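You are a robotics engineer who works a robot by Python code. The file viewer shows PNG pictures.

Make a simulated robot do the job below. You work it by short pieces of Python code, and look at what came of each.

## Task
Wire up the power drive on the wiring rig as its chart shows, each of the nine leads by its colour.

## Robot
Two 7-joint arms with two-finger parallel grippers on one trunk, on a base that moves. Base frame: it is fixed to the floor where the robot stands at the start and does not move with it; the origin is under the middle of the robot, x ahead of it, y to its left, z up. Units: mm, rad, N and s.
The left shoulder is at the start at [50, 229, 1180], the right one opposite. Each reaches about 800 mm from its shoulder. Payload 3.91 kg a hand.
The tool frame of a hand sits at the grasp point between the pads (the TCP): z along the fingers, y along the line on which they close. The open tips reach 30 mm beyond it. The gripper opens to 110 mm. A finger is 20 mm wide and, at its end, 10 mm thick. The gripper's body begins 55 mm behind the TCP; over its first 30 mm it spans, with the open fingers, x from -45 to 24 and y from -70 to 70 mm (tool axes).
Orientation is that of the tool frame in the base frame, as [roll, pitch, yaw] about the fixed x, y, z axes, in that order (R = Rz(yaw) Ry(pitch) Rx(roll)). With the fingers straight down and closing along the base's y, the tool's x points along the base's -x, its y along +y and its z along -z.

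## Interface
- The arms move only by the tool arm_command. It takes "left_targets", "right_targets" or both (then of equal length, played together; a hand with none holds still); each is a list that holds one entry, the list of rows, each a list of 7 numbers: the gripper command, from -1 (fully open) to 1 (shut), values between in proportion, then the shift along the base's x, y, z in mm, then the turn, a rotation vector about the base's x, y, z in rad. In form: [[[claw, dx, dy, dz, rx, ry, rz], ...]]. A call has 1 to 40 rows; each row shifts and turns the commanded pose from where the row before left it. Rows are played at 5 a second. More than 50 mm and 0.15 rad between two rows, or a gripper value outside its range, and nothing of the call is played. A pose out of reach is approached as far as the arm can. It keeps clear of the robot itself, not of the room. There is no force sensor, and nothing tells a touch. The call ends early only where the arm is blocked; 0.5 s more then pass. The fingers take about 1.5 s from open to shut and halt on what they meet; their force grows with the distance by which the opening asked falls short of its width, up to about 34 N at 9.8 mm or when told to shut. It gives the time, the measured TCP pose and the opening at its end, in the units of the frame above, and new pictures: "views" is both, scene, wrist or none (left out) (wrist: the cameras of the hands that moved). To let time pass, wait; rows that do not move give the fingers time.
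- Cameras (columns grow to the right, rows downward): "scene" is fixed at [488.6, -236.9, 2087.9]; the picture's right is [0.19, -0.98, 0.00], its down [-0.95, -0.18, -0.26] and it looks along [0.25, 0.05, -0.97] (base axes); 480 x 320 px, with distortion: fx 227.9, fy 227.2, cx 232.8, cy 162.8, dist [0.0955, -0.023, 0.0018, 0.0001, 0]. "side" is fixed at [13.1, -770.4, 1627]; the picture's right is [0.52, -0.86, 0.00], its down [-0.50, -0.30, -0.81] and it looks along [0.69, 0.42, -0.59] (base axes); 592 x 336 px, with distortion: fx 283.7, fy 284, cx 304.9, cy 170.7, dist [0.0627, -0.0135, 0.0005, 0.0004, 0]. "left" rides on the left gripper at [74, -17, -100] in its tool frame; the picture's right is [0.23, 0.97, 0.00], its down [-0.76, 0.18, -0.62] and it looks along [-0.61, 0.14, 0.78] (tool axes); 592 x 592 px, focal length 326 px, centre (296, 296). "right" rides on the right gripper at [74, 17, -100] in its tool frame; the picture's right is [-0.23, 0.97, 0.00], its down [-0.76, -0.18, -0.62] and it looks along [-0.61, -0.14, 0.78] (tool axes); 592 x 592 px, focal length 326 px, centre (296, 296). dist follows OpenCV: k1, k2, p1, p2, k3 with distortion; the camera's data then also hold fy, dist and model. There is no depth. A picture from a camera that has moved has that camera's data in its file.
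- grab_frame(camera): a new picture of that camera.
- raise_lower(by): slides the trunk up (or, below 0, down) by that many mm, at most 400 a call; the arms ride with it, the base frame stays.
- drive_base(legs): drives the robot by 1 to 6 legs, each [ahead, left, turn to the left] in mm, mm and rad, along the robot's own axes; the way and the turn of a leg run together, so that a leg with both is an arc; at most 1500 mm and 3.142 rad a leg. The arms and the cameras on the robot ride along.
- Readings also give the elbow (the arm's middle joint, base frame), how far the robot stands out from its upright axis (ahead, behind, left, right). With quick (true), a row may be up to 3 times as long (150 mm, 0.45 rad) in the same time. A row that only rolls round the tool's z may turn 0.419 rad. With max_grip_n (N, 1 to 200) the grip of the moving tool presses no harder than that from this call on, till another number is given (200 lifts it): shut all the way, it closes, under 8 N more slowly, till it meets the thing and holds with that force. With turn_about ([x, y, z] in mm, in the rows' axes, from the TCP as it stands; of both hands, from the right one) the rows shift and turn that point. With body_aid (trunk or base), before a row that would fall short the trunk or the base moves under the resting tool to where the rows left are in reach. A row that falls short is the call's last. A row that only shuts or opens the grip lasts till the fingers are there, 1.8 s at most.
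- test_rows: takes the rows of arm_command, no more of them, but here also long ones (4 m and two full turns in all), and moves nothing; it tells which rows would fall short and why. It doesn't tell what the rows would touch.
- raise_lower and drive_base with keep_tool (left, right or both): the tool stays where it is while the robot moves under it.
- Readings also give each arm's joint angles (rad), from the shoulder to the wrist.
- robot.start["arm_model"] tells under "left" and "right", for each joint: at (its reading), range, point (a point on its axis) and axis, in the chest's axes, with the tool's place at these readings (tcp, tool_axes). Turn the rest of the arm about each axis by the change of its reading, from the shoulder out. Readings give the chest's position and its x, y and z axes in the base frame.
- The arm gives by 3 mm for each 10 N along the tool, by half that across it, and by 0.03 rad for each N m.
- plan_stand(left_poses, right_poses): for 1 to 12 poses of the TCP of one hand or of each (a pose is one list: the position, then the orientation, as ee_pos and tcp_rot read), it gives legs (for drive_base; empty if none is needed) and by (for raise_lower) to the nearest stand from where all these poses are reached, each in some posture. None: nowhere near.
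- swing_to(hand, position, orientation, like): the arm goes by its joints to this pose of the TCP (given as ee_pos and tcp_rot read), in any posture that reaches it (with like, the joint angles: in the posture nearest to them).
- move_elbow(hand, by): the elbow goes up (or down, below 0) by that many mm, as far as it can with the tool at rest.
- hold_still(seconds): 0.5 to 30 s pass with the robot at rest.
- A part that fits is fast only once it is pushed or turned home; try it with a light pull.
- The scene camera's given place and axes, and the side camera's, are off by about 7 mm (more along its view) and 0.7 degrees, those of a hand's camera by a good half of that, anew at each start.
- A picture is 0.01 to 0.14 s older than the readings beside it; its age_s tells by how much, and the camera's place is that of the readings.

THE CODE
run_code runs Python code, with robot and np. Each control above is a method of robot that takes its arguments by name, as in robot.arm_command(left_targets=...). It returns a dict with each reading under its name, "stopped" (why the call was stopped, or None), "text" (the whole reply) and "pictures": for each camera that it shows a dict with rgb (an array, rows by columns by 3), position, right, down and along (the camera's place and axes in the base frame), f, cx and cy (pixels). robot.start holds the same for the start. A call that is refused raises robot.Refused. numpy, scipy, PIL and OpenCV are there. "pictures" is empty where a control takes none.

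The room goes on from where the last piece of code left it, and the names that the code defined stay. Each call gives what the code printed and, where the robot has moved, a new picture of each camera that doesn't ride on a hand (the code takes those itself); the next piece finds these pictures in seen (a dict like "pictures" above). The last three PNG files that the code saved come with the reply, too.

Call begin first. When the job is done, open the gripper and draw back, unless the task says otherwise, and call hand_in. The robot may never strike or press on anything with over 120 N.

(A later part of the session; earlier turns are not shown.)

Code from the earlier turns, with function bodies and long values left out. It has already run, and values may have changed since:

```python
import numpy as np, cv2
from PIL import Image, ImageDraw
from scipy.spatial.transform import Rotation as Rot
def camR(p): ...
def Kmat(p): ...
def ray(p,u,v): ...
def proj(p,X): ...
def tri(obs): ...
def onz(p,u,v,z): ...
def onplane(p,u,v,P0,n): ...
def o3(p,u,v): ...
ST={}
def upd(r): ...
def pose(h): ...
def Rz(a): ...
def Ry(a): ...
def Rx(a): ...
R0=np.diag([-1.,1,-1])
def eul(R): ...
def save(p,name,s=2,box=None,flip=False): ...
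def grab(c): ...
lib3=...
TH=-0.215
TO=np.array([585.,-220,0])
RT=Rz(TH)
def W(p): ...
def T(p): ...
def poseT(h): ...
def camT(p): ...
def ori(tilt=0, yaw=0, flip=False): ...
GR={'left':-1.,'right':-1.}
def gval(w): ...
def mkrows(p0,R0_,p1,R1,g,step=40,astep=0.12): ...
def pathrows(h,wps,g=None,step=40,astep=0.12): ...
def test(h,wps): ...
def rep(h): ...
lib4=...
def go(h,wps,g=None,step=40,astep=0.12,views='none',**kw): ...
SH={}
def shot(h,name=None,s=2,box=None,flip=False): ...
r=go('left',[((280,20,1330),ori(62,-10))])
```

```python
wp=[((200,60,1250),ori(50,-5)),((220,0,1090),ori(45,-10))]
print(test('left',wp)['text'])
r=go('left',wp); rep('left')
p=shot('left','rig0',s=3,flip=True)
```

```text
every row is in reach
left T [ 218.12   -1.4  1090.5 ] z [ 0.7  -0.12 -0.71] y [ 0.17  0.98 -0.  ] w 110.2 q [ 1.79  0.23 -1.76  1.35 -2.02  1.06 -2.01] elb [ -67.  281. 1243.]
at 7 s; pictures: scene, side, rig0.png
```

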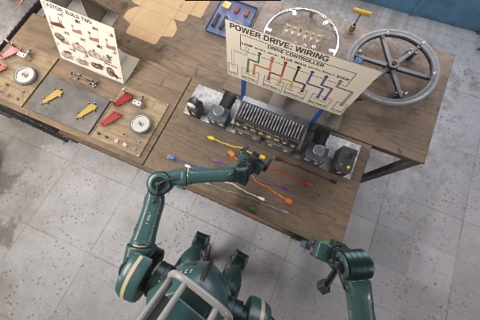

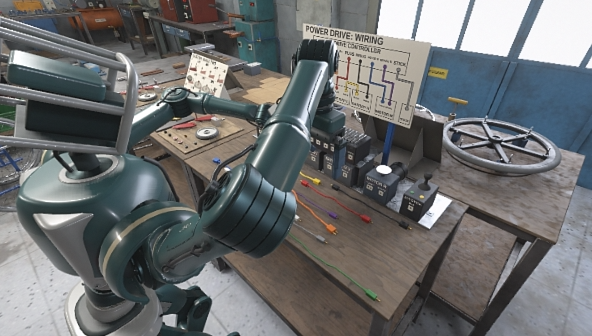

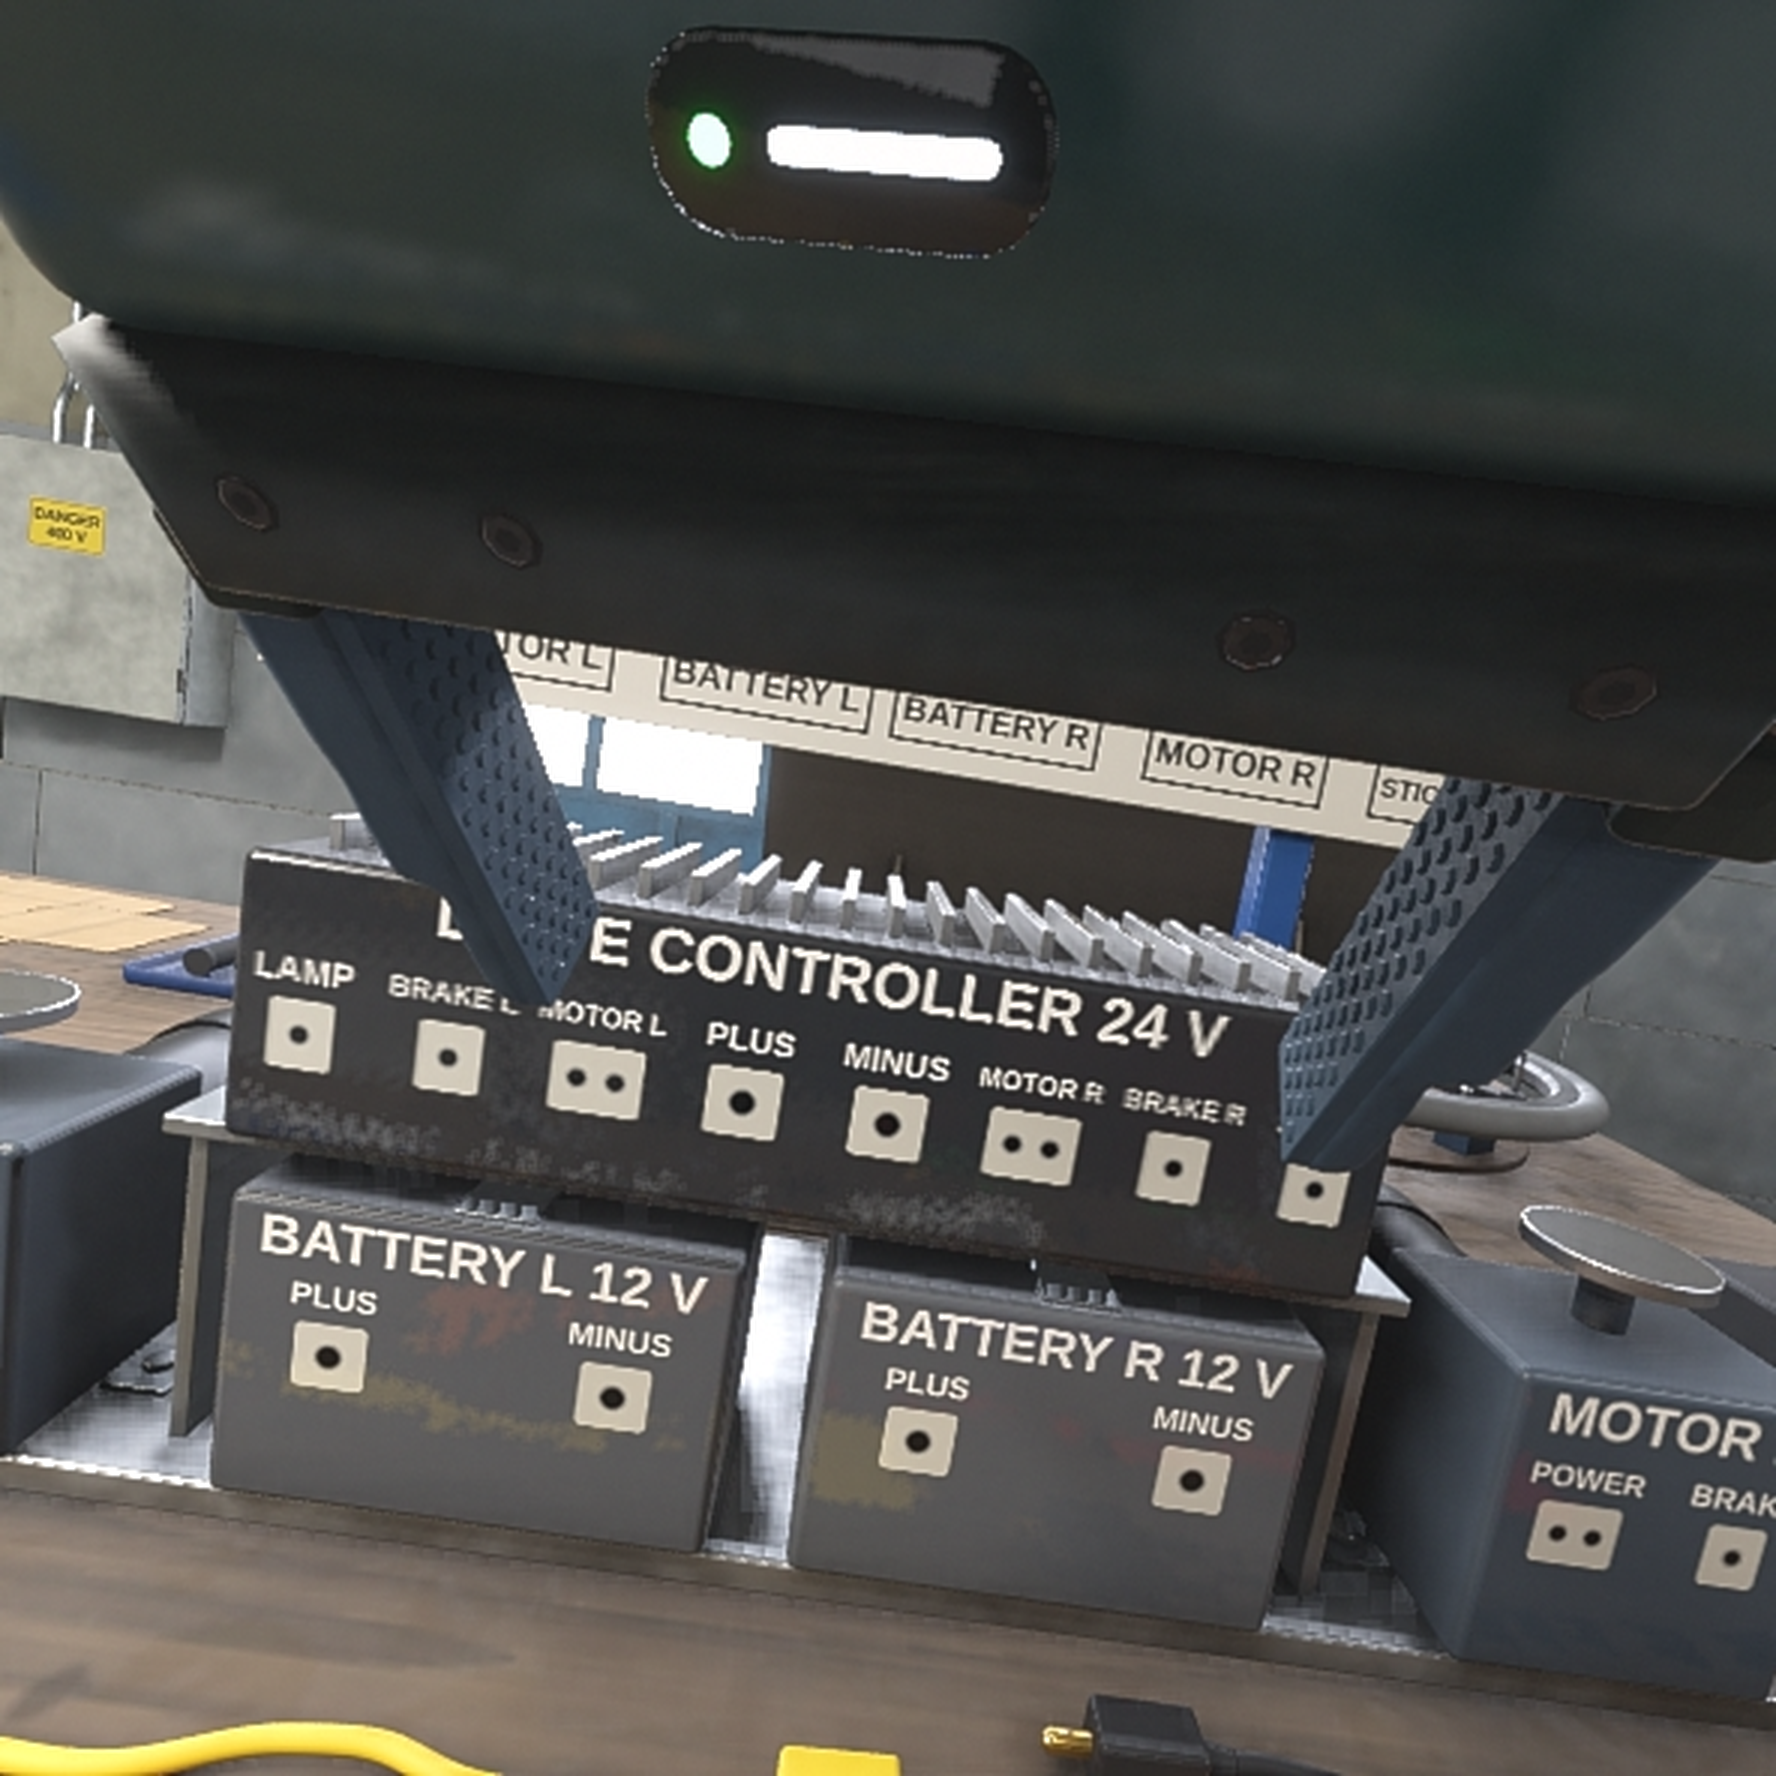

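```python
lib4=r'''
CMD={}
def sync(h): CMD[h]=poseT(h)
def pathrows(h,wps,g=None,step=40,astep=0.12):
    p,R=CMD[h]; rows=[]
    if g is None: g=GR[h]
    for p1,R1 in wps:
        p1=p if p1 is None else np.array(p1,float); R1=R if R1 is None else R1
        rows+=mkrows(p,R,p1,R1,g,step,astep); p,R=p1,R1
    return rows,p,R
LOG=[]
def go(h,wps,g=None,step=40,astep=0.12,views='none',quiet=False,**kw):
    if g is not None: GR[h]=g
    rows,p,R=pathrows(h,wps,None,step,astep); ok=True
    while rows:
        r=upd(robot.arm_command(**{h+'_targets':[rows[:40]]},views=views,**kw)); rows=rows[40:]
        if r.get('stopped'): print(r['text'][:300]); ok=False; break
    p2,R2=poseT(h); e=np.linalg.norm(p2-p); a=Rot.from_matrix(R2@R.T).as_rotvec()
    LOG.append((h,p2-p,a))
    if (e>3 or np.linalg.norm(a)>0.02) and not quiet: print('  go err',p2-p,a*1000)
    if ok: CMD[h]=(p,R)
    else: sync(h)
    return ok
SH={}
def shot(h,name=None,s=2,box=None,flip=True,keep=True):
    p=camT(grab(h)); 
    if h in('left','right'): p['tcp']=poseT(h); p['cmd']=CMD[h]; p['hand']=h; p['width']=ST[h+'_width']; p['q']=ST[h+'_joint angles']
    else: flip=False
    if name:
        SH[name]=p
        if s: save(p,name,s,box,flip)
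    return p
def mosaic(ps,name,cols=3,s=1,flip=True):
    ims=[Image.fromarray(p['rgb'] if isinstance(p,dict) else p) for p in ps]
    if flip: ims=[i.rotate(180) for i in ims]
    w,h=int(ims[0].width*s),int(ims[0].height*s); rows=(len(ims)+cols-1)//cols
    M=Image.new('RGB',(w*cols,h*rows))
    for k,i in enumerate(ims): M.paste(i.resize((w,h),Image.LANCZOS),((k%cols)*w,(k//cols)*h))
    M.save(name+'.png')
'''
open('lib4.py','w').write(lib4); exec(lib4)
sync('left');sync('right')
def oriR(t,y,roll=0): return ori(t,y)@Rz(np.radians(roll))
views=[((230,100,1060),oriR(45,-10)),((220,250,1030),oriR(40,0)),((230,380,1020),oriR(35,10)),((200,380,1040),oriR(35,-30)),
((200,200,1050),oriR(30,30)),((220,120,1030),oriR(20,0,20)),((230,60,1060),oriR(45,-20,-25)),((200,-50,1040),oriR(35,-35)),((220,20,1010),oriR(40,-10,15))]
print(test('left',views)['text'])
```

```text
Traceback (most recent call last):
  File "code8", line 47, in <module>
    print(test('left',views)['text'])
          ~~~~^^^^^^^^^^^^^^
Refused: the rows must be a list of 1 to 40 entries
at 7 s; pictures: none, as the robot has not moved
```

```python
CAL={'left':[SH['rig0']],'right':[]}
CAL['left'][0]['cmd']=CAL['left'][0]['tcp']
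def sweep(h,views):
    for v in views:
        t=test(h,[v])['text']
        if 'every row' not in t: print('skip',v[0],t[:200]); continue
        go(h,[v]); robot.hold_still(seconds=0.5); 
        upd(robot.hold_still(seconds=0.5))
        p=shot(h); CAL[h].append(p)
        print(p['tcp'][0]-CMD[h][0], 1000*Rot.from_matrix(p['tcp'][1]@CMD[h][1].T).as_rotvec(), LOG[-1][1])
sweep('left',views)
mosaic(CAL['left'][1:],'calL')
```

```text
Traceback (most recent call last):
  File "code9", line 2, in <module>
    CAL={'left':[SH['rig0']],'right':[]}
                 ~~^^^^^^^^
KeyError: 'rig0'
at 7 s; pictures: none, as the robot has not moved
```

```python
CAL={'left':[shot('left')],'right':[]}
def sweep(h,views):
    for v in views:
        t=test(h,[v])['text']
        if 'every row' not in t: print('skip',v[0],t[:200]); continue
        go(h,[v]); 
        upd(robot.hold_still(seconds=0.5))
        p=shot(h); CAL[h].append(p)
        print(p['tcp'][0]-CMD[h][0], 1000*Rot.from_matrix(p['tcp'][1]@CMD[h][1].T).as_rotvec(), LOG[-1][1])
sweep('left',views)
mosaic(CAL['left'][1:],'calL')
```

```text
[ 1.74  1.68 -1.4 ] [-0.7   2.56  2.82] [ 1.35  1.6  -1.5 ]
  go err [ 2.19 -0.04 -2.2 ] [-1.98 -0.87  2.74]
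[ 2.27 -0.43 -2.3 ] [-0.45 -0.87  4.03] [ 2.19 -0.04 -2.2 ]
  go err [-1.1  -0.02 -3.2 ] [ 1.02 -3.   -2.78]
[-1.11 -0.43 -3.1 ] [ 2.63 -2.72 -2.64] [-1.1  -0.02 -3.2 ]
skip (200, 380, 1040) left hand would fall short: row 4, 5 (row 4: joint 7 at its end (1 is at the shoulder); short by 7.0 mm and 0.14 rad; another posture of the arm reaches the last pose; with body_aid the robot looks fo
[ 1.06 -0.92  0.3 ] [ 2.14 -2.69  0.29] [ 1.1  -1.12  0.6 ]
[-0.18 -0.76 -2.5 ] [-2.6   4.44 -2.42] [-0.06 -0.83 -2.6 ]
  go err [ 2.14  0.01 -3.4 ] [-3.58  5.95 -4.09]
[ 2.24  0.03 -3.5 ] [-1.33  6.48 -4.17] [ 2.14  0.01 -3.4 ]
[ 0.12 -0.67 -1.6 ] [-2.59  2.86  2.64] [-0.18 -0.23 -1.3 ]
  go err [ 2.78  0.4  -1.9 ] [ 0.44 -0.4   1.88]
[ 2.84  0.11 -1.7 ] [ 2.   -2.42 -0.26] [ 2.78  0.4  -1.9 ]
at 22 s; pictures: scene, side, calL.png
```

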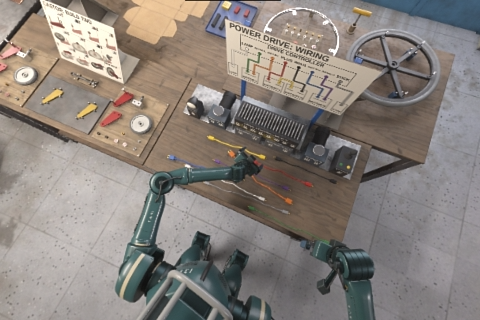

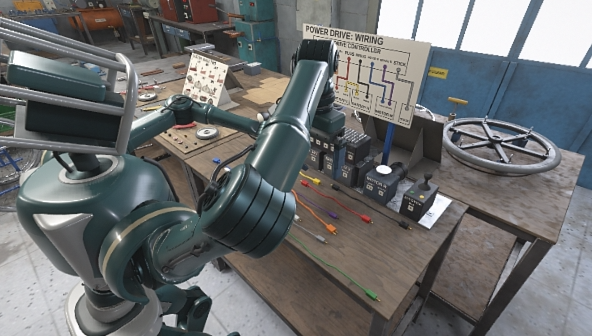

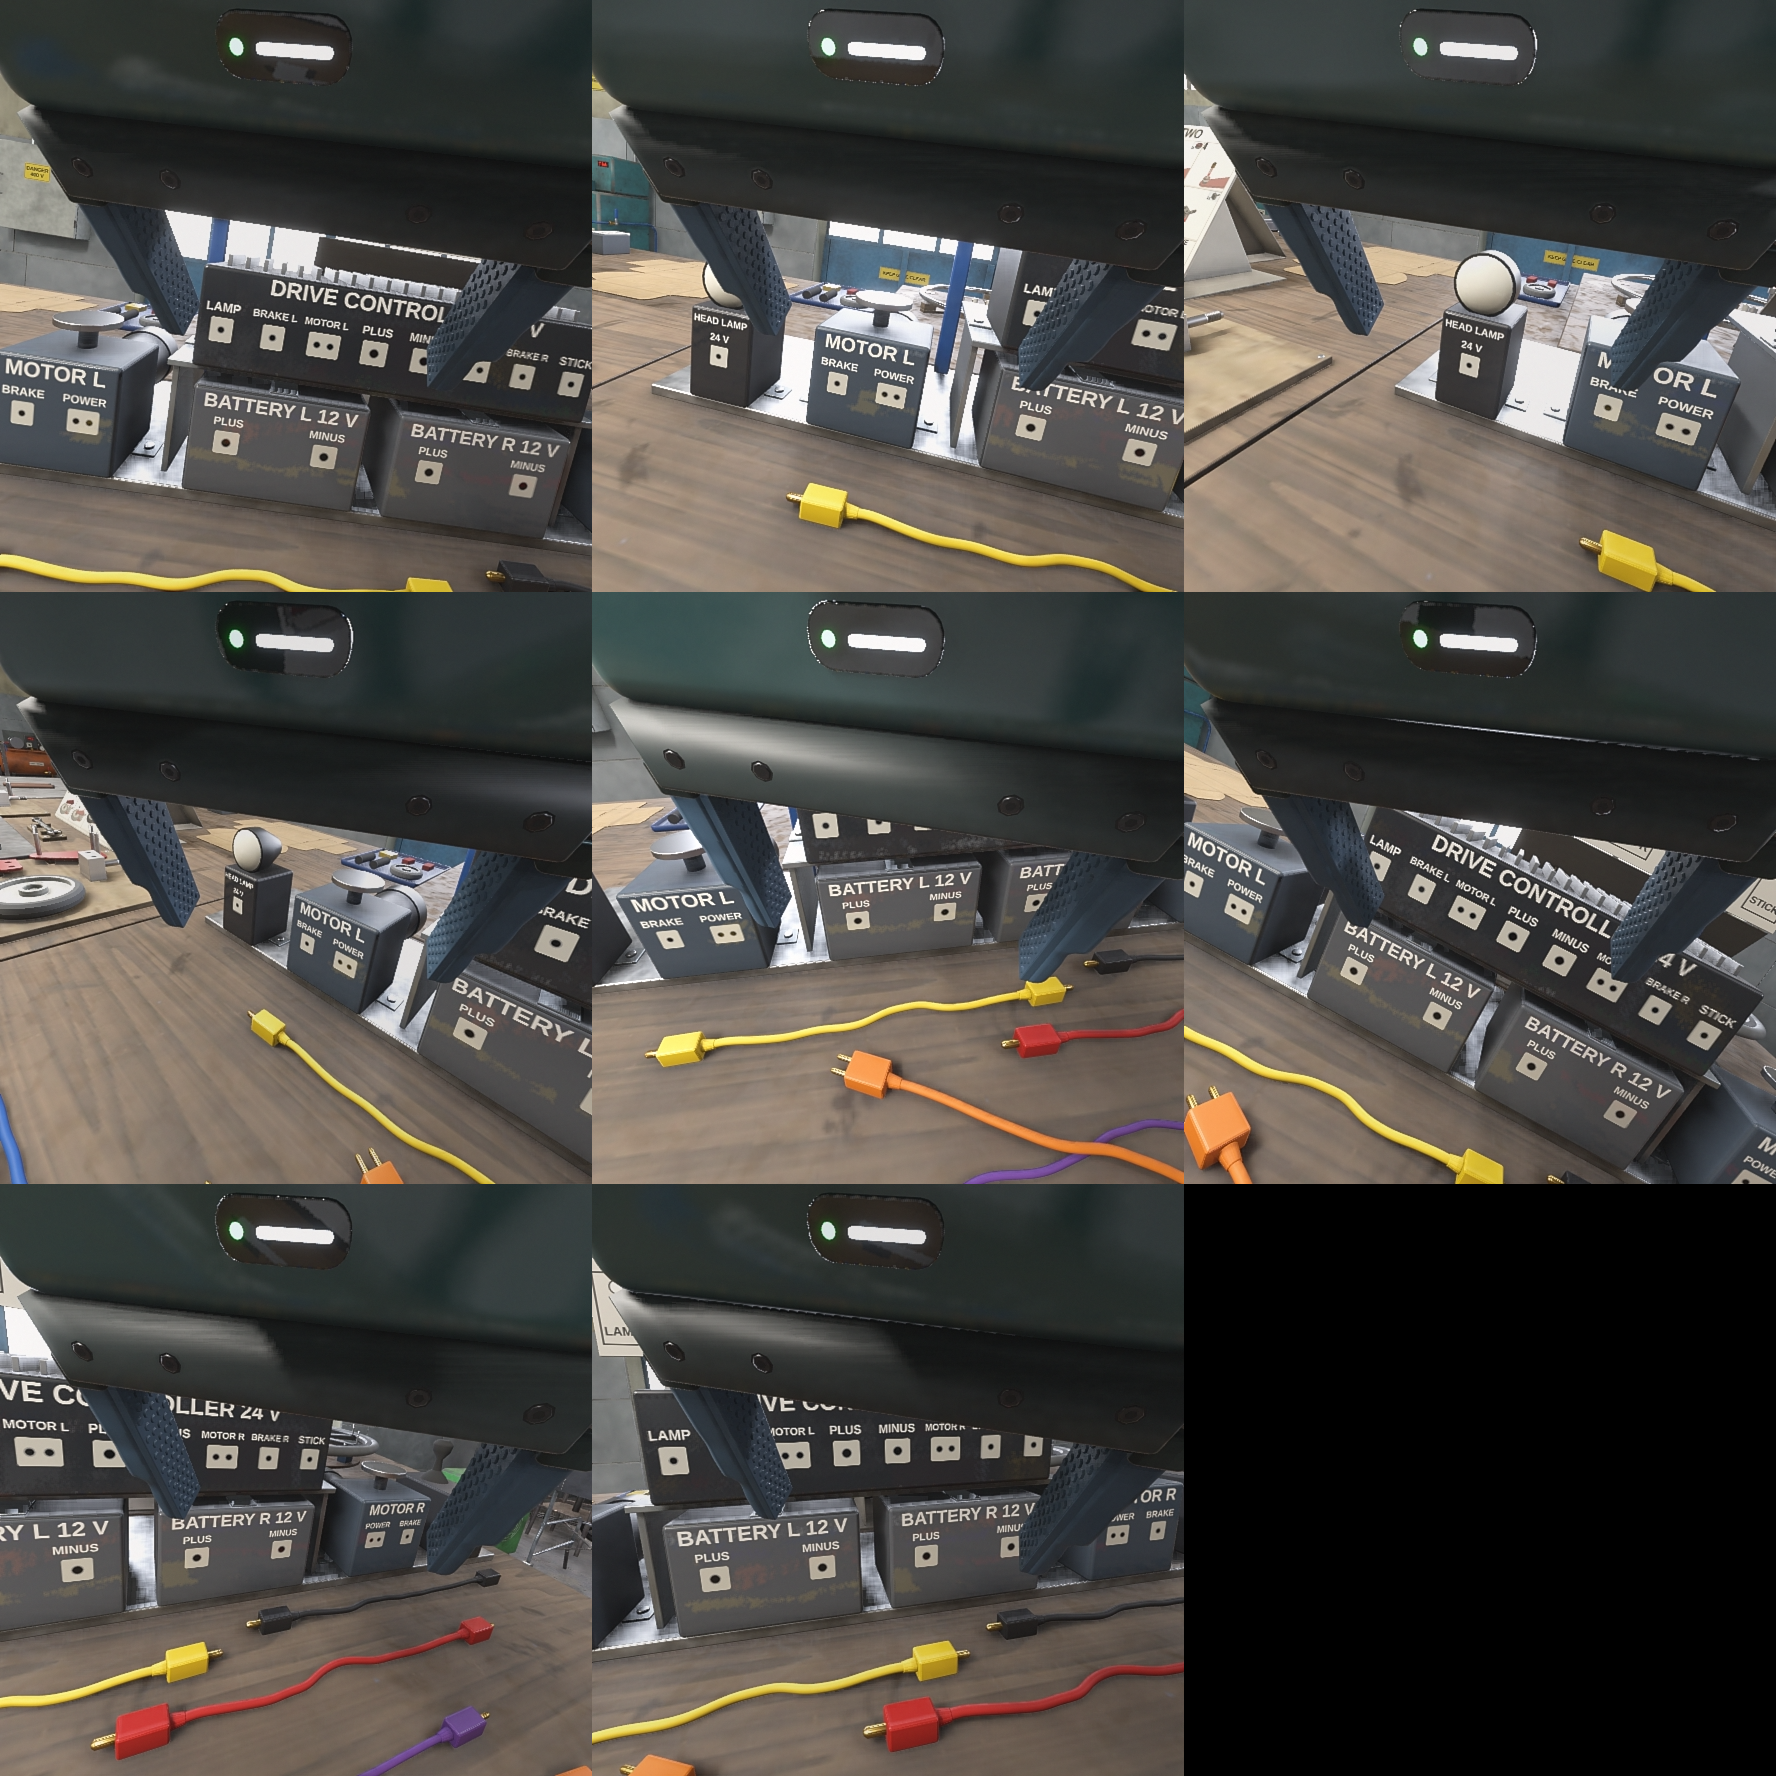

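```python
wp=[((100,200,1120),ori(30,-10)),((0,380,1150),ori(20,0))]
print(test('left',wp)['text']); go('left',wp); rep('left')
viewsR=[((200,-200,1100),oriR(45,10)),((230,-100,1060),oriR(45,10)),((220,-250,1030),oriR(40,0)),((230,-380,1020),oriR(35,-10)),((200,-380,1040),oriR(35,25)),
((200,-200,1050),oriR(30,-30)),((220,-120,1030),oriR(20,0,-20)),((230,-60,1060),oriR(45,20,25)),((200,50,1040),oriR(35,35)),((220,-20,1010),oriR(40,10,-15))]
sweep('right',viewsR); rep('right')
mosaic(CAL['right'][:9],'calR')
```

```text
every row is in reach
left T [   1.84  381.07 1149.1 ] z [ 0.34 -0.   -0.94] y [-0.  1. -0.] w 110.2 q [ 2.13  1.39 -1.69  1.96 -1.51  1.64 -2.56] elb [-300.  528. 1221.]
[-0.73  0.42 -1.  ] [-3.27 -0.18 -0.37] [-1.17  0.53 -1.  ]
skip (230, -100, 1060) right hand would fall short: row 2, 3 (row 2: joint 1, 2 at its end (1 is at the shoulder); short by 21.0 mm and 0.0 rad; another posture of the arm reaches the last pose; with body_aid the robot look
[-2.08  0.14  1.4 ] [-2.75 -0.88  3.1 ] [-1.96  0.06  1.2 ]
[-1.52 -0.21  1.2 ] [-2.12  0.23  0.45] [-1.6  -0.33  1.1 ]
skip (200, -380, 1040) right hand would fall short: row 4, 5 (row 4: joint 1, 7 at its end (1 is at the shoulder); short by 5.0 mm and 0.105 rad; another posture of the arm reaches the last pose; with body_aid the robot loo
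skip (200, -200, 1050) right hand would fall short: row 3, 4 (row 3: joint 1, 2 at its end (1 is at the shoulder); short by 12.0 mm and 0.017 rad; another posture of the arm reaches the last pose; with body_aid the robot lo
skip (220, -120, 1030) right hand would fall short: row 3, 4, 5, 6 (row 3: joint 1, 2 at its end (1 is at the shoulder); short by 8.0 mm and 0.017 rad; another posture of the arm reaches the last pose; with body_aid the rob
skip (230, -60, 1060) right hand would fall short: row 5, 6, 7 (row 5: joint 1, 2 at its end (1 is at the shoulder); short by 47.0 mm and 0.052 rad; another posture of the arm reaches the last pose; with body_aid the robot
skip (200, 50, 1040) right hand would fall short: row 4, 5, 6, 7, 8, 9 (row 4: joint 1, 2 at its end (1 is at the shoulder); short by 11.0 mm and 0.017 rad; another posture of the arm reaches the last pose; with body_aid 
skip (220, -20, 1010) right hand would fall short: row 4, 5, 6, 7, 8 (row 4: joint 1, 2 at its end (1 is at the shoulder); short by 31.0 mm and 0.052 rad; another posture of the arm reaches the last pose; with body_aid the
right T [ 228.48 -380.21 1021.2 ] z [ 0.56 -0.1  -0.82] y [ 0.17  0.98 -0.  ] w 110.0 q [-1.1   2.4   0.73  1.31 -1.52  0.7  -2.39] elb [-153. -432. 1276.]
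at 32 s; pictures: scene, side, calR.png
```

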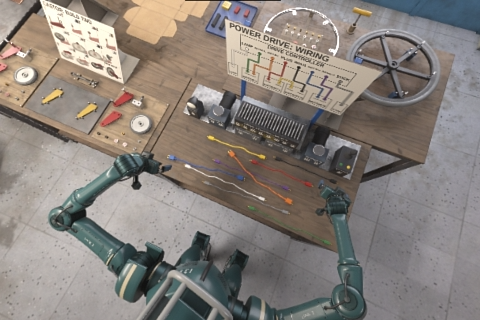

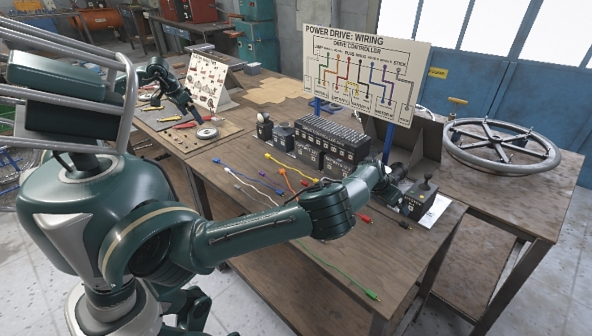

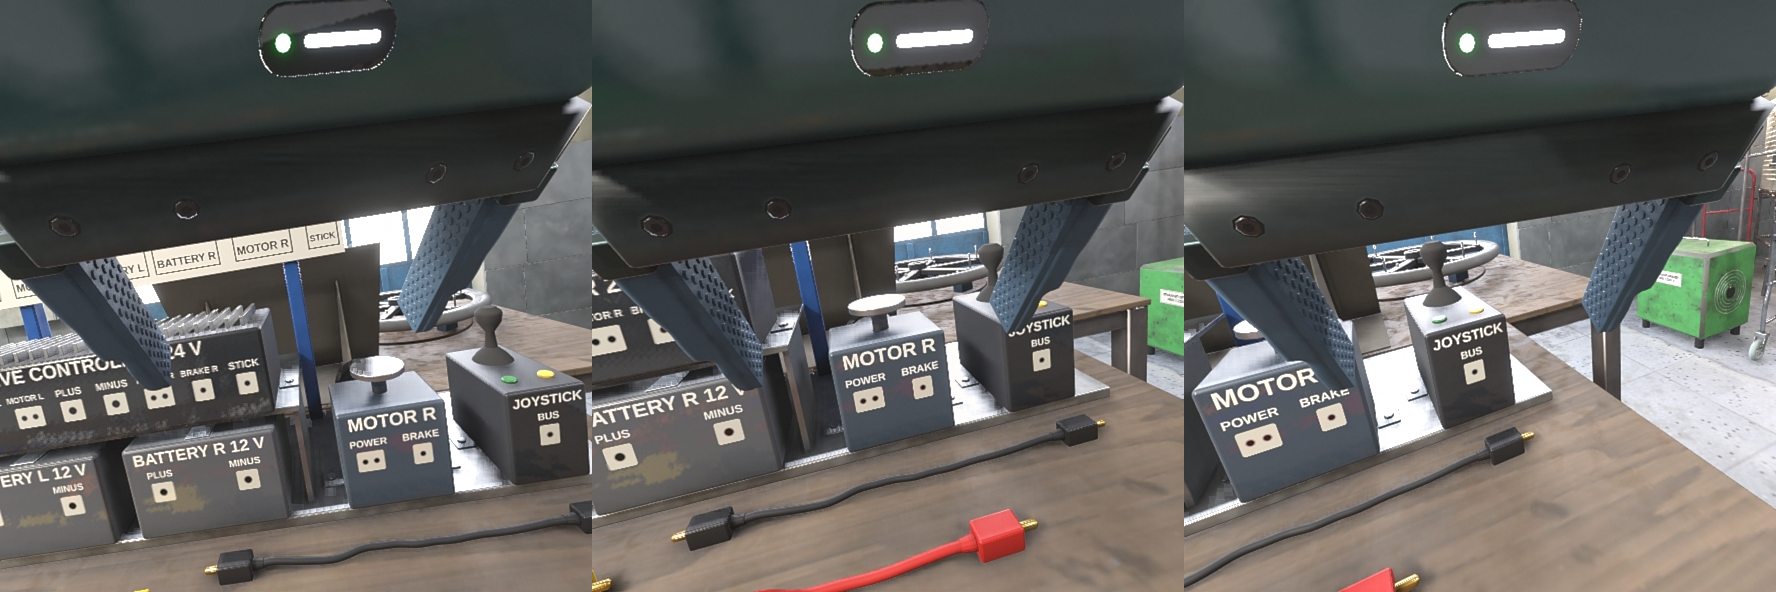

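```python
lib5=r'''
from scipy.optimize import least_squares
AM=robot.start['arm_model']
def rotm(a,t):
    K=np.array([[0,-a[2],a[1]],[a[2],0,-a[0]],[-a[1],a[0],0]]); return np.eye(3)+np.sin(t)*K+(1-np.cos(t))*K@K
_A={h:(np.array(AM[h]['at']),np.array(AM[h]['point']),np.array(AM[h]['axis'])/np.linalg.norm(AM[h]['axis'],axis=1)[:,None],np.array(AM[h]['tcp']),Rot.from_matrix(np.array(AM[h]['tool_axes']).T).as_matrix(),np.array(AM[h]['range'])) for h in('left','right')}
def fk(h,q,full=False):
    at,pt,ax,tcp,TA,rg=_A[h]; R=np.eye(3); t=np.zeros(3); ps=[];as_=[]
    for i in range(7):
        ps.append(R@pt[i]+t); as_.append(R@ax[i])
        Ri=rotm(ax[i],q[i]-at[i]); t=t+R@(pt[i]-Ri@pt[i]); R=R@Ri
    if full: return R@tcp+t,R@TA,np.array(ps),np.array(as_)
    return R@tcp+t,R@TA
def chestT():
    return T(ST['chest position']), RT.T@np.array(ST['chest axes']).T
def ik(h,p,R,q0,chest=None,it=60,w=0.02,qref=None):
    c,C=chest or chestT(); p=C.T@(np.array(p,float)-c); R=C.T@R; rg=_A[h][5]; q=np.array(q0,float)
    mid=rg.mean(1); half=(rg[:,1]-rg[:,0])/2
    for k in range(it):
        pp,RR,ps,ax=fk(h,q,True)
        e=np.r_[(p-pp)/300,Rot.from_matrix(R@RR.T).as_rotvec()]
        J=np.r_[np.cross(ax,pp-ps).T/300,ax.T]
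        Jp=J.T@np.linalg.inv(J@J.T+1e-3*np.eye(6))
        x=(q-mid)/half; g=-x**5*0.3 if qref is None else (np.array(qref)-q)*.3
        dq=Jp@e+(np.eye(7)-np.linalg.pinv(J)@J)@g*(k<it-8)
        dq*=min(1,0.4/max(1e-9,abs(dq).max())); q=np.clip(q+dq,rg[:,0]+.02,rg[:,1]-.02)
    pp,RR,ps,ax=fk(h,q,True)
    err=np.linalg.norm(p-pp)+300*Rot.from_matrix(R@RR.T).magnitude()
    marg=np.minimum(q-rg[:,0],rg[:,1]-q)
    return q,err,marg.min(),C@ps[3]+c
def iks(h,p,R,n=30,chest=None,seed=0):
    rg=_A[h][5]; rs=np.random.RandomState(seed); out=[]
    for i in range(n):
        q,e,m,el=ik(h,p,R,rg[:,0]+rs.rand(7)*(rg[:,1]-rg[:,0]),chest)
        if e<2 and not any(abs(q-o[0]).max()<.35 for o in out): out.append((q,e,m,el))
    return sorted(out,key=lambda o:-o[2])
'''
open('lib5.py','w').write(lib5); exec(lib5)
c,C=chestT(); print(c)
for h in('left','right'):
    p,R=fk(h,ST[h+'_joint angles']); print(h,C@p+c,poseT(h)[0], Rot.from_matrix(C@R@poseT(h)[1].T).magnitude())
ch=(np.array([-340,0,1130.]),np.eye(3))
for h,v in(('left',150),('right',-150)):
  for fl in(False,True):
    print(h,fl)
    for o in iks(h,(320,v,950),ori(35,0,fl),chest=ch): print('  ',o[0],round(o[2],2),o[3].round())
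```

```text
[-420.31   -0.79 1179.9 ]
left [   1.44  381.79 1149.02] [   1.    381.19 1149.4 ] 0.0018533971595711604
right [ 227.52 -379.   1020.1 ] [ 228.48 -380.21 1021.2 ] 0.0019037798368428543
left False
   [ 1.63  0.48 -1.75  1.31 -1.98  1.05 -2.15] 0.81 [  -6.  354. 1144.]
   [ 1.41  0.48 -1.39  1.31  0.95 -1.22  0.88] 0.78 [  -9.  355. 1089.]
   [ 1.18  0.39 -0.99  1.31  0.69 -1.4   0.72] 0.61 [ -15.  333. 1029.]
   [ 0.99  0.22 -0.59  1.31  0.38 -1.53  0.49] 0.48 [-25. 285. 977.]
left True
   [ 1.57  0.49 -1.64  1.31 -2.05  1.11  0.96] 0.82 [  -7.  356. 1127.]
   [ 1.51  0.49 -1.55  1.31  1.04 -1.15 -2.21] 0.79 [  -7.  357. 1114.]
right False
   [ 1.63  0.48 -1.75  1.31 -1.98  1.05 -2.15] 0.81 [  -6. -354. 1144.]
   [ 1.41  0.48 -1.39  1.31  0.95 -1.22  0.88] 0.78 [  -9. -354. 1089.]
   [ 1.18  0.39 -0.99  1.31  0.69 -1.4   0.72] 0.61 [ -15. -333. 1029.]
   [ 0.99  0.22 -0.59  1.31  0.38 -1.53  0.49] 0.48 [ -25. -285.  978.]
right True
   [ 1.57  0.49 -1.64  1.31 -2.05  1.11  0.96] 0.82 [  -7. -356. 1127.]
   [ 1.51  0.49 -1.55  1.31  1.04 -1.15 -2.21] 0.79 [  -7. -357. 1114.]
at 32 s; pictures: none, as the robot has not moved
```

```python
ch=(np.array([-340,0,1130.]),np.eye(3))
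qa=[1.63,0.48,-1.75,1.31,-1.98,1.05,-2.15]; qb=[1.41,0.48,-1.39,1.31,0.95,-1.22,0.88]
for nm,q0 in(('A',qa),('B',qb)):
  for pos in((50,-200,880),(200,-50,880),(250,-300,880),(200,100,880)):
    s=''
    for sg in(1,-1):
        q=q0
        for y in range(0,181,15):
            q,e,m,el=ik('right',pos,ori(30,sg*y),q,ch)
            if e>2 or m<.05: break
            last=(sg*y,q.copy())
        s+=f' {last[0]} {last[1]}'
    print(nm,pos,s)
```

```text
A (50, -200, 880)  45 [ 1.36  1.25 -1.67  2.29 -2.01  0.89 -2.78] -180 [ 1.57  0.72 -1.84  1.65 -1.18  1.63  0.88]
A (200, -50, 880)  45 [ 1.56  0.53 -1.83  1.64 -1.82  0.82 -2.7 ] -120 [ 1.48 -0.24 -1.84  0.45 -1.58  1.87 -0.38]
A (250, -300, 880)  15 [ 1.47  0.96 -1.7   1.54 -1.83  0.87 -2.72] -120 [ 1.51  0.27 -1.87  0.61 -1.68  1.74 -0.71]
A (200, 100, 880)  45 [ 1.54  0.09 -1.81  1.33 -1.83  0.87 -2.55] -30 [ 1.52 -0.29 -1.84  0.94 -1.98  1.46 -1.3 ]
B (50, -200, 880)  180 [ 1.47  0.74 -1.7   1.65  1.9  -1.7  -2.23] -75 [ 1.6   0.61 -1.9   2.06  1.26 -1.77  2.78]
B (200, -50, 880)  165 [ 1.4  -0.09 -1.41  0.34  1.69 -1.87 -2.42] -120 [ 1.44 -0.23 -1.67  0.44  1.38 -1.91  2.76]
B (250, -300, 880)  105 [ 1.31  0.56 -1.19  0.61  1.76 -1.65 -1.81] -120 [ 1.46  0.28 -1.67  0.61  1.27 -1.8   2.41]
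B (200, 100, 880)  120 [ 1.32 -0.17 -1.26  0.56  1.67 -1.46 -1.44] -30 [ 1.39 -0.27 -1.61  0.94  0.91 -1.58  1.77]
at 32 s; pictures: none, as the robot has not moved
```

```python
wp=[((100,-400,1150),ori(30,-5)),((0,-420,1250),ori(30,0))]
print(test('right',wp)['text']); go('right',wp); rep('right')
def swing(h,p,R,like):
    r=upd(robot.swing_to(hand=h,position=[float(x) for x in W(p)],orientation=eul(RT@R),like=[float(x) for x in like])); sync(h); rep(h); return r
q,e,m,el=ik('right',(0,-400,1250),ori(30,0),qb); print(q,e,m,el)
try: swing('right',(0,-400,1250),ori(30,0),q)
except robot.Refused as ex: print(ex)
```

```text
every row is in reach
right T [  -1.21 -421.46 1251.9 ] z [ 0.5  -0.   -0.87] y [ 0.  1. -0.] w 110.0 q [-0.19  1.85  0.78  1.81 -1.36  1.56 -2.72] elb [-339. -524. 1270.]
[ 2.1   1.33 -1.37  1.84  1.63 -1.77  0.52] 1.9697572660103381e-13 0.24162750279991707 [-295.41 -527.83 1230.52]
it found no way there; nothing moved
at 34 s; pictures: scene, side
```

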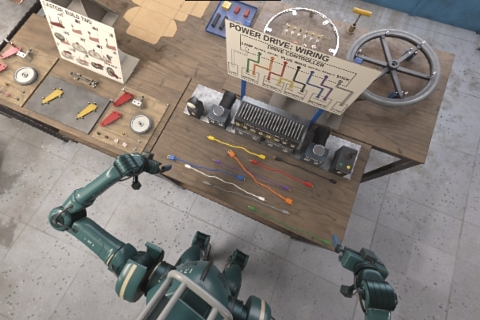

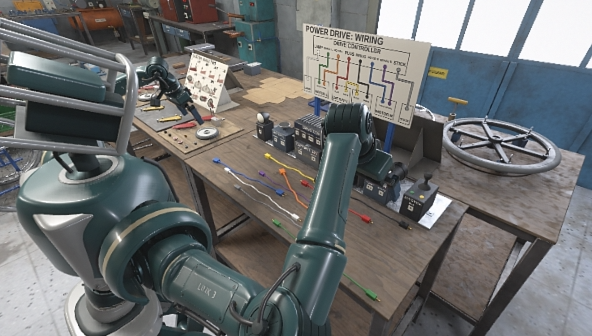

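```python
def fkT(h,q):
    c,C=chestT(); p,R=fk(h,q); return C@p+c,C@R
def jpath(h,qs,n=6):
    q0=np.array(ST[h+'_joint angles'])
    for q1 in qs:
        q1=np.array(q1); P_=np.array([fkT(h,q0+(q1-q0)*t)[0] for t in np.linspace(0,1,n)])
        print(q1,P_.round().tolist()); q0=q1
qs=[[1.9,1.3,-1.3,1.75,-1.36,1.5,-2.6],[1.9,1.3,-1.3,1.85,-1.36,0,-2.6],[1.9,1.3,-1.3,1.85,1.5,0,0.6],[1.9,1.3,-1.3,1.85,1.55,-1.5,0.6]]
jpath('right',qs)
```

```text
[ 1.9   1.3  -1.3   1.75 -1.36  1.5  -2.6 ] [[-3.0, -422.0, 1252.0], [-20.0, -463.0, 1236.0], [-17.0, -470.0, 1212.0], [4.0, -446.0, 1199.0], [29.0, -403.0, 1204.0], [47.0, -363.0, 1226.0]]
[ 1.9   1.3  -1.3   1.85 -1.36  0.   -2.6 ] [[47.0, -363.0, 1226.0], [79.0, -336.0, 1265.0], [98.0, -314.0, 1313.0], [103.0, -299.0, 1366.0], [93.0, -292.0, 1421.0], [70.0, -293.0, 1471.0]]
[ 1.9   1.3  -1.3   1.85  1.5   0.    0.6 ] [[70.0, -293.0, 1471.0], [70.0, -293.0, 1471.0], [70.0, -293.0, 1471.0], [70.0, -293.0, 1471.0], [70.0, -293.0, 1471.0], [70.0, -293.0, 1471.0]]
[ 1.9   1.3  -1.3   1.85  1.55 -1.5   0.6 ] [[70.0, -293.0, 1471.0], [97.0, -296.0, 1421.0], [109.0, -307.0, 1367.0], [105.0, -324.0, 1313.0], [87.0, -347.0, 1264.0], [54.0, -373.0, 1226.0]]
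at 34 s; pictures: none, as the robot has not moved
```

```python
def jgo(h,qs):
    for q in qs:
        p,R=fkT(h,q)
        try: swing(h,p,R,q)
        except robot.Refused as ex: print('refused',q,ex); return False
        if abs(np.array(ST[h+'_joint angles'])-q).max()>0.6: print('other posture'); return False
    return True
jgo('right',[qs[0],[1.9,1.3,-1.3,1.85,-1.36,0.25,-2.6],[1.9,1.3,-1.3,1.85,1.5,-0.25,0.6],qs[3]])
```

```text
right T [  48.03 -362.91 1226.5 ] z [ 0.52  0.29 -0.81] y [-0.06  0.95  0.3 ] w 110.0 q [ 1.8   1.3  -1.19  1.76 -1.38  1.51 -2.6 ] elb [-275. -526. 1215.]
right T [  87.57 -284.77 1432.  ] z [0.79 0.55 0.28] y [-0.61  0.65  0.45] w 110.0 q [ 1.78  1.29 -1.15  1.85 -1.43  0.29 -2.56] elb [-274. -525. 1212.]
right T [  94.87 -294.75 1434.3 ] z [0.82 0.49 0.29] y [-0.56  0.78  0.27] w 110.0 q [ 1.93  1.3  -1.33  1.85  1.48 -0.24  0.62] elb [-279. -524. 1222.]
right T [  54.22 -373.43 1226.5 ] z [ 0.62  0.09 -0.78] y [0.   0.99 0.11] w 110.0 q [ 1.89  1.29 -1.28  1.84  1.55 -1.51  0.6 ] elb [-277. -529. 1216.]
at 47 s; pictures: scene, side
```

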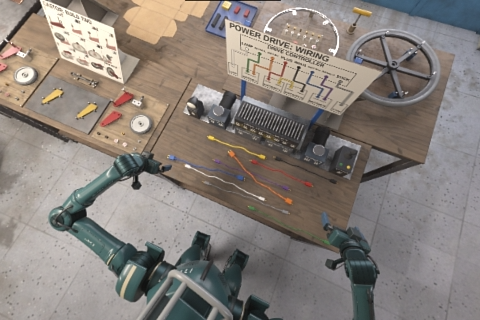

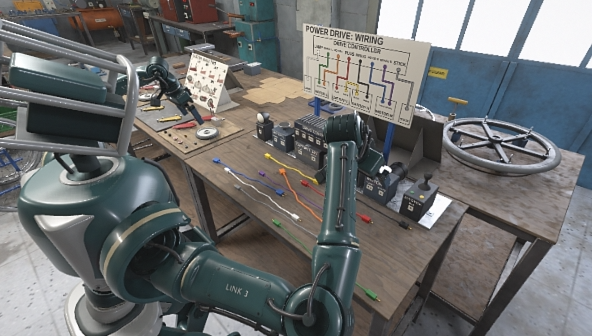

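```python
jgo('left',[[1.9,1.3,-1.3,1.85,-1.36,0.25,-2.6],[1.9,1.3,-1.3,1.85,1.5,-0.25,0.6],qs[3]])
go('left',[((0,400,1150),ori(30,0))]); rep('left')
viewsR=[((200,-380,1040),oriR(35,25)),
((200,-200,1050),oriR(30,-30)),((220,-120,1030),oriR(20,0,-20)),((230,-100,1060),oriR(45,10)),((230,-60,1060),oriR(45,20,25)),((200,50,1040),oriR(35,35)),((220,-20,1010),oriR(40,10,-15)),((250,-100,1030),oriR(30,50,0)),((270,-150,1020),oriR(35,0,0))]
n0=len(CAL['right'])
sweep('right',viewsR); rep('right')
mosaic(CAL['right'][n0:],'calR')
```

```text
left T [  93.44  276.6  1426.  ] z [ 0.78 -0.56  0.28] y [ 0.63  0.64 -0.45] w 110.2 q [ 1.83  1.3  -1.24  1.85 -1.37  0.25 -2.6 ] elb [-274.  520. 1215.]
left T [  98.64  287.46 1432.3 ] z [ 0.81 -0.5   0.29] y [ 0.58  0.77 -0.27] w 110.2 q [ 1.92  1.3  -1.32  1.85  1.51 -0.24  0.6 ] elb [-274.  523. 1221.]
left T [  60.13  365.85 1227.3 ] z [ 0.61 -0.1  -0.79] y [ 0.01  0.99 -0.11] w 110.2 q [ 1.9   1.29 -1.29  1.84  1.55 -1.51  0.59] elb [-273.  519. 1218.]
  go err [-1.27 -2.83  0.2 ] [ 1.37 -4.4  -1.79]
left T [  -1.27  397.17 1150.2 ] z [ 0.5   0.   -0.86] y [0. 1. 0.] w 110.2 q [ 1.8   1.52 -1.33  2.06  1.53 -1.53  0.54] elb [-333.  537. 1190.]
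  go err [ 3.01 -3.11 -2.  ] [-3.35  6.01  2.92]
[ 2.99 -3.01 -2.3 ] [-3.35  6.01  2.92] [ 3.01 -3.11 -2.  ]
  go err [ 2.14 -2.43  1.1 ] [0.84 5.97 1.72]
[ 2.51 -2.25  0.7 ] [-1.41  3.8   3.21] [ 2.14 -2.43  1.1 ]
[ 1.51 -0.52  0.7 ] [-1.29  4.    1.14] [ 1.52 -1.03  0.9 ]
[ 1.68 -0.07  0.5 ] [-0.01  2.43  2.29] [ 1.49 -0.12  0.7 ]
[ 0.83 -0.55  0.8 ] [-0.47  8.96  2.26] [ 0.79 -0.35  1.  ]
[ 1.64 -1.26  0.2 ] [-6.83 -2.53 -0.19] [1.07 1.38 1.  ]
[-0.27 -0.49  1.  ] [-3.77  2.32  1.88] [ 0.26 -1.5   0.7 ]
[-0.82 -0.96 -1.3 ] [-5.18  2.54  0.14] [-0.78 -1.16 -0.9 ]
[ 1.31 -0.28  2.3 ] [-1.31  2.86  0.5 ] [ 1.31 -0.28  2.2 ]
right T [ 271.31 -150.28 1022.3 ] z [ 0.57 -0.   -0.82] y [-0.  1. -0.] w 110.0 q [ 1.57  0.39 -1.58  1.11  1.15 -1.12  0.82] elb [ -78. -333. 1182.]
at 76 s; pictures: scene, side, calR.png
```

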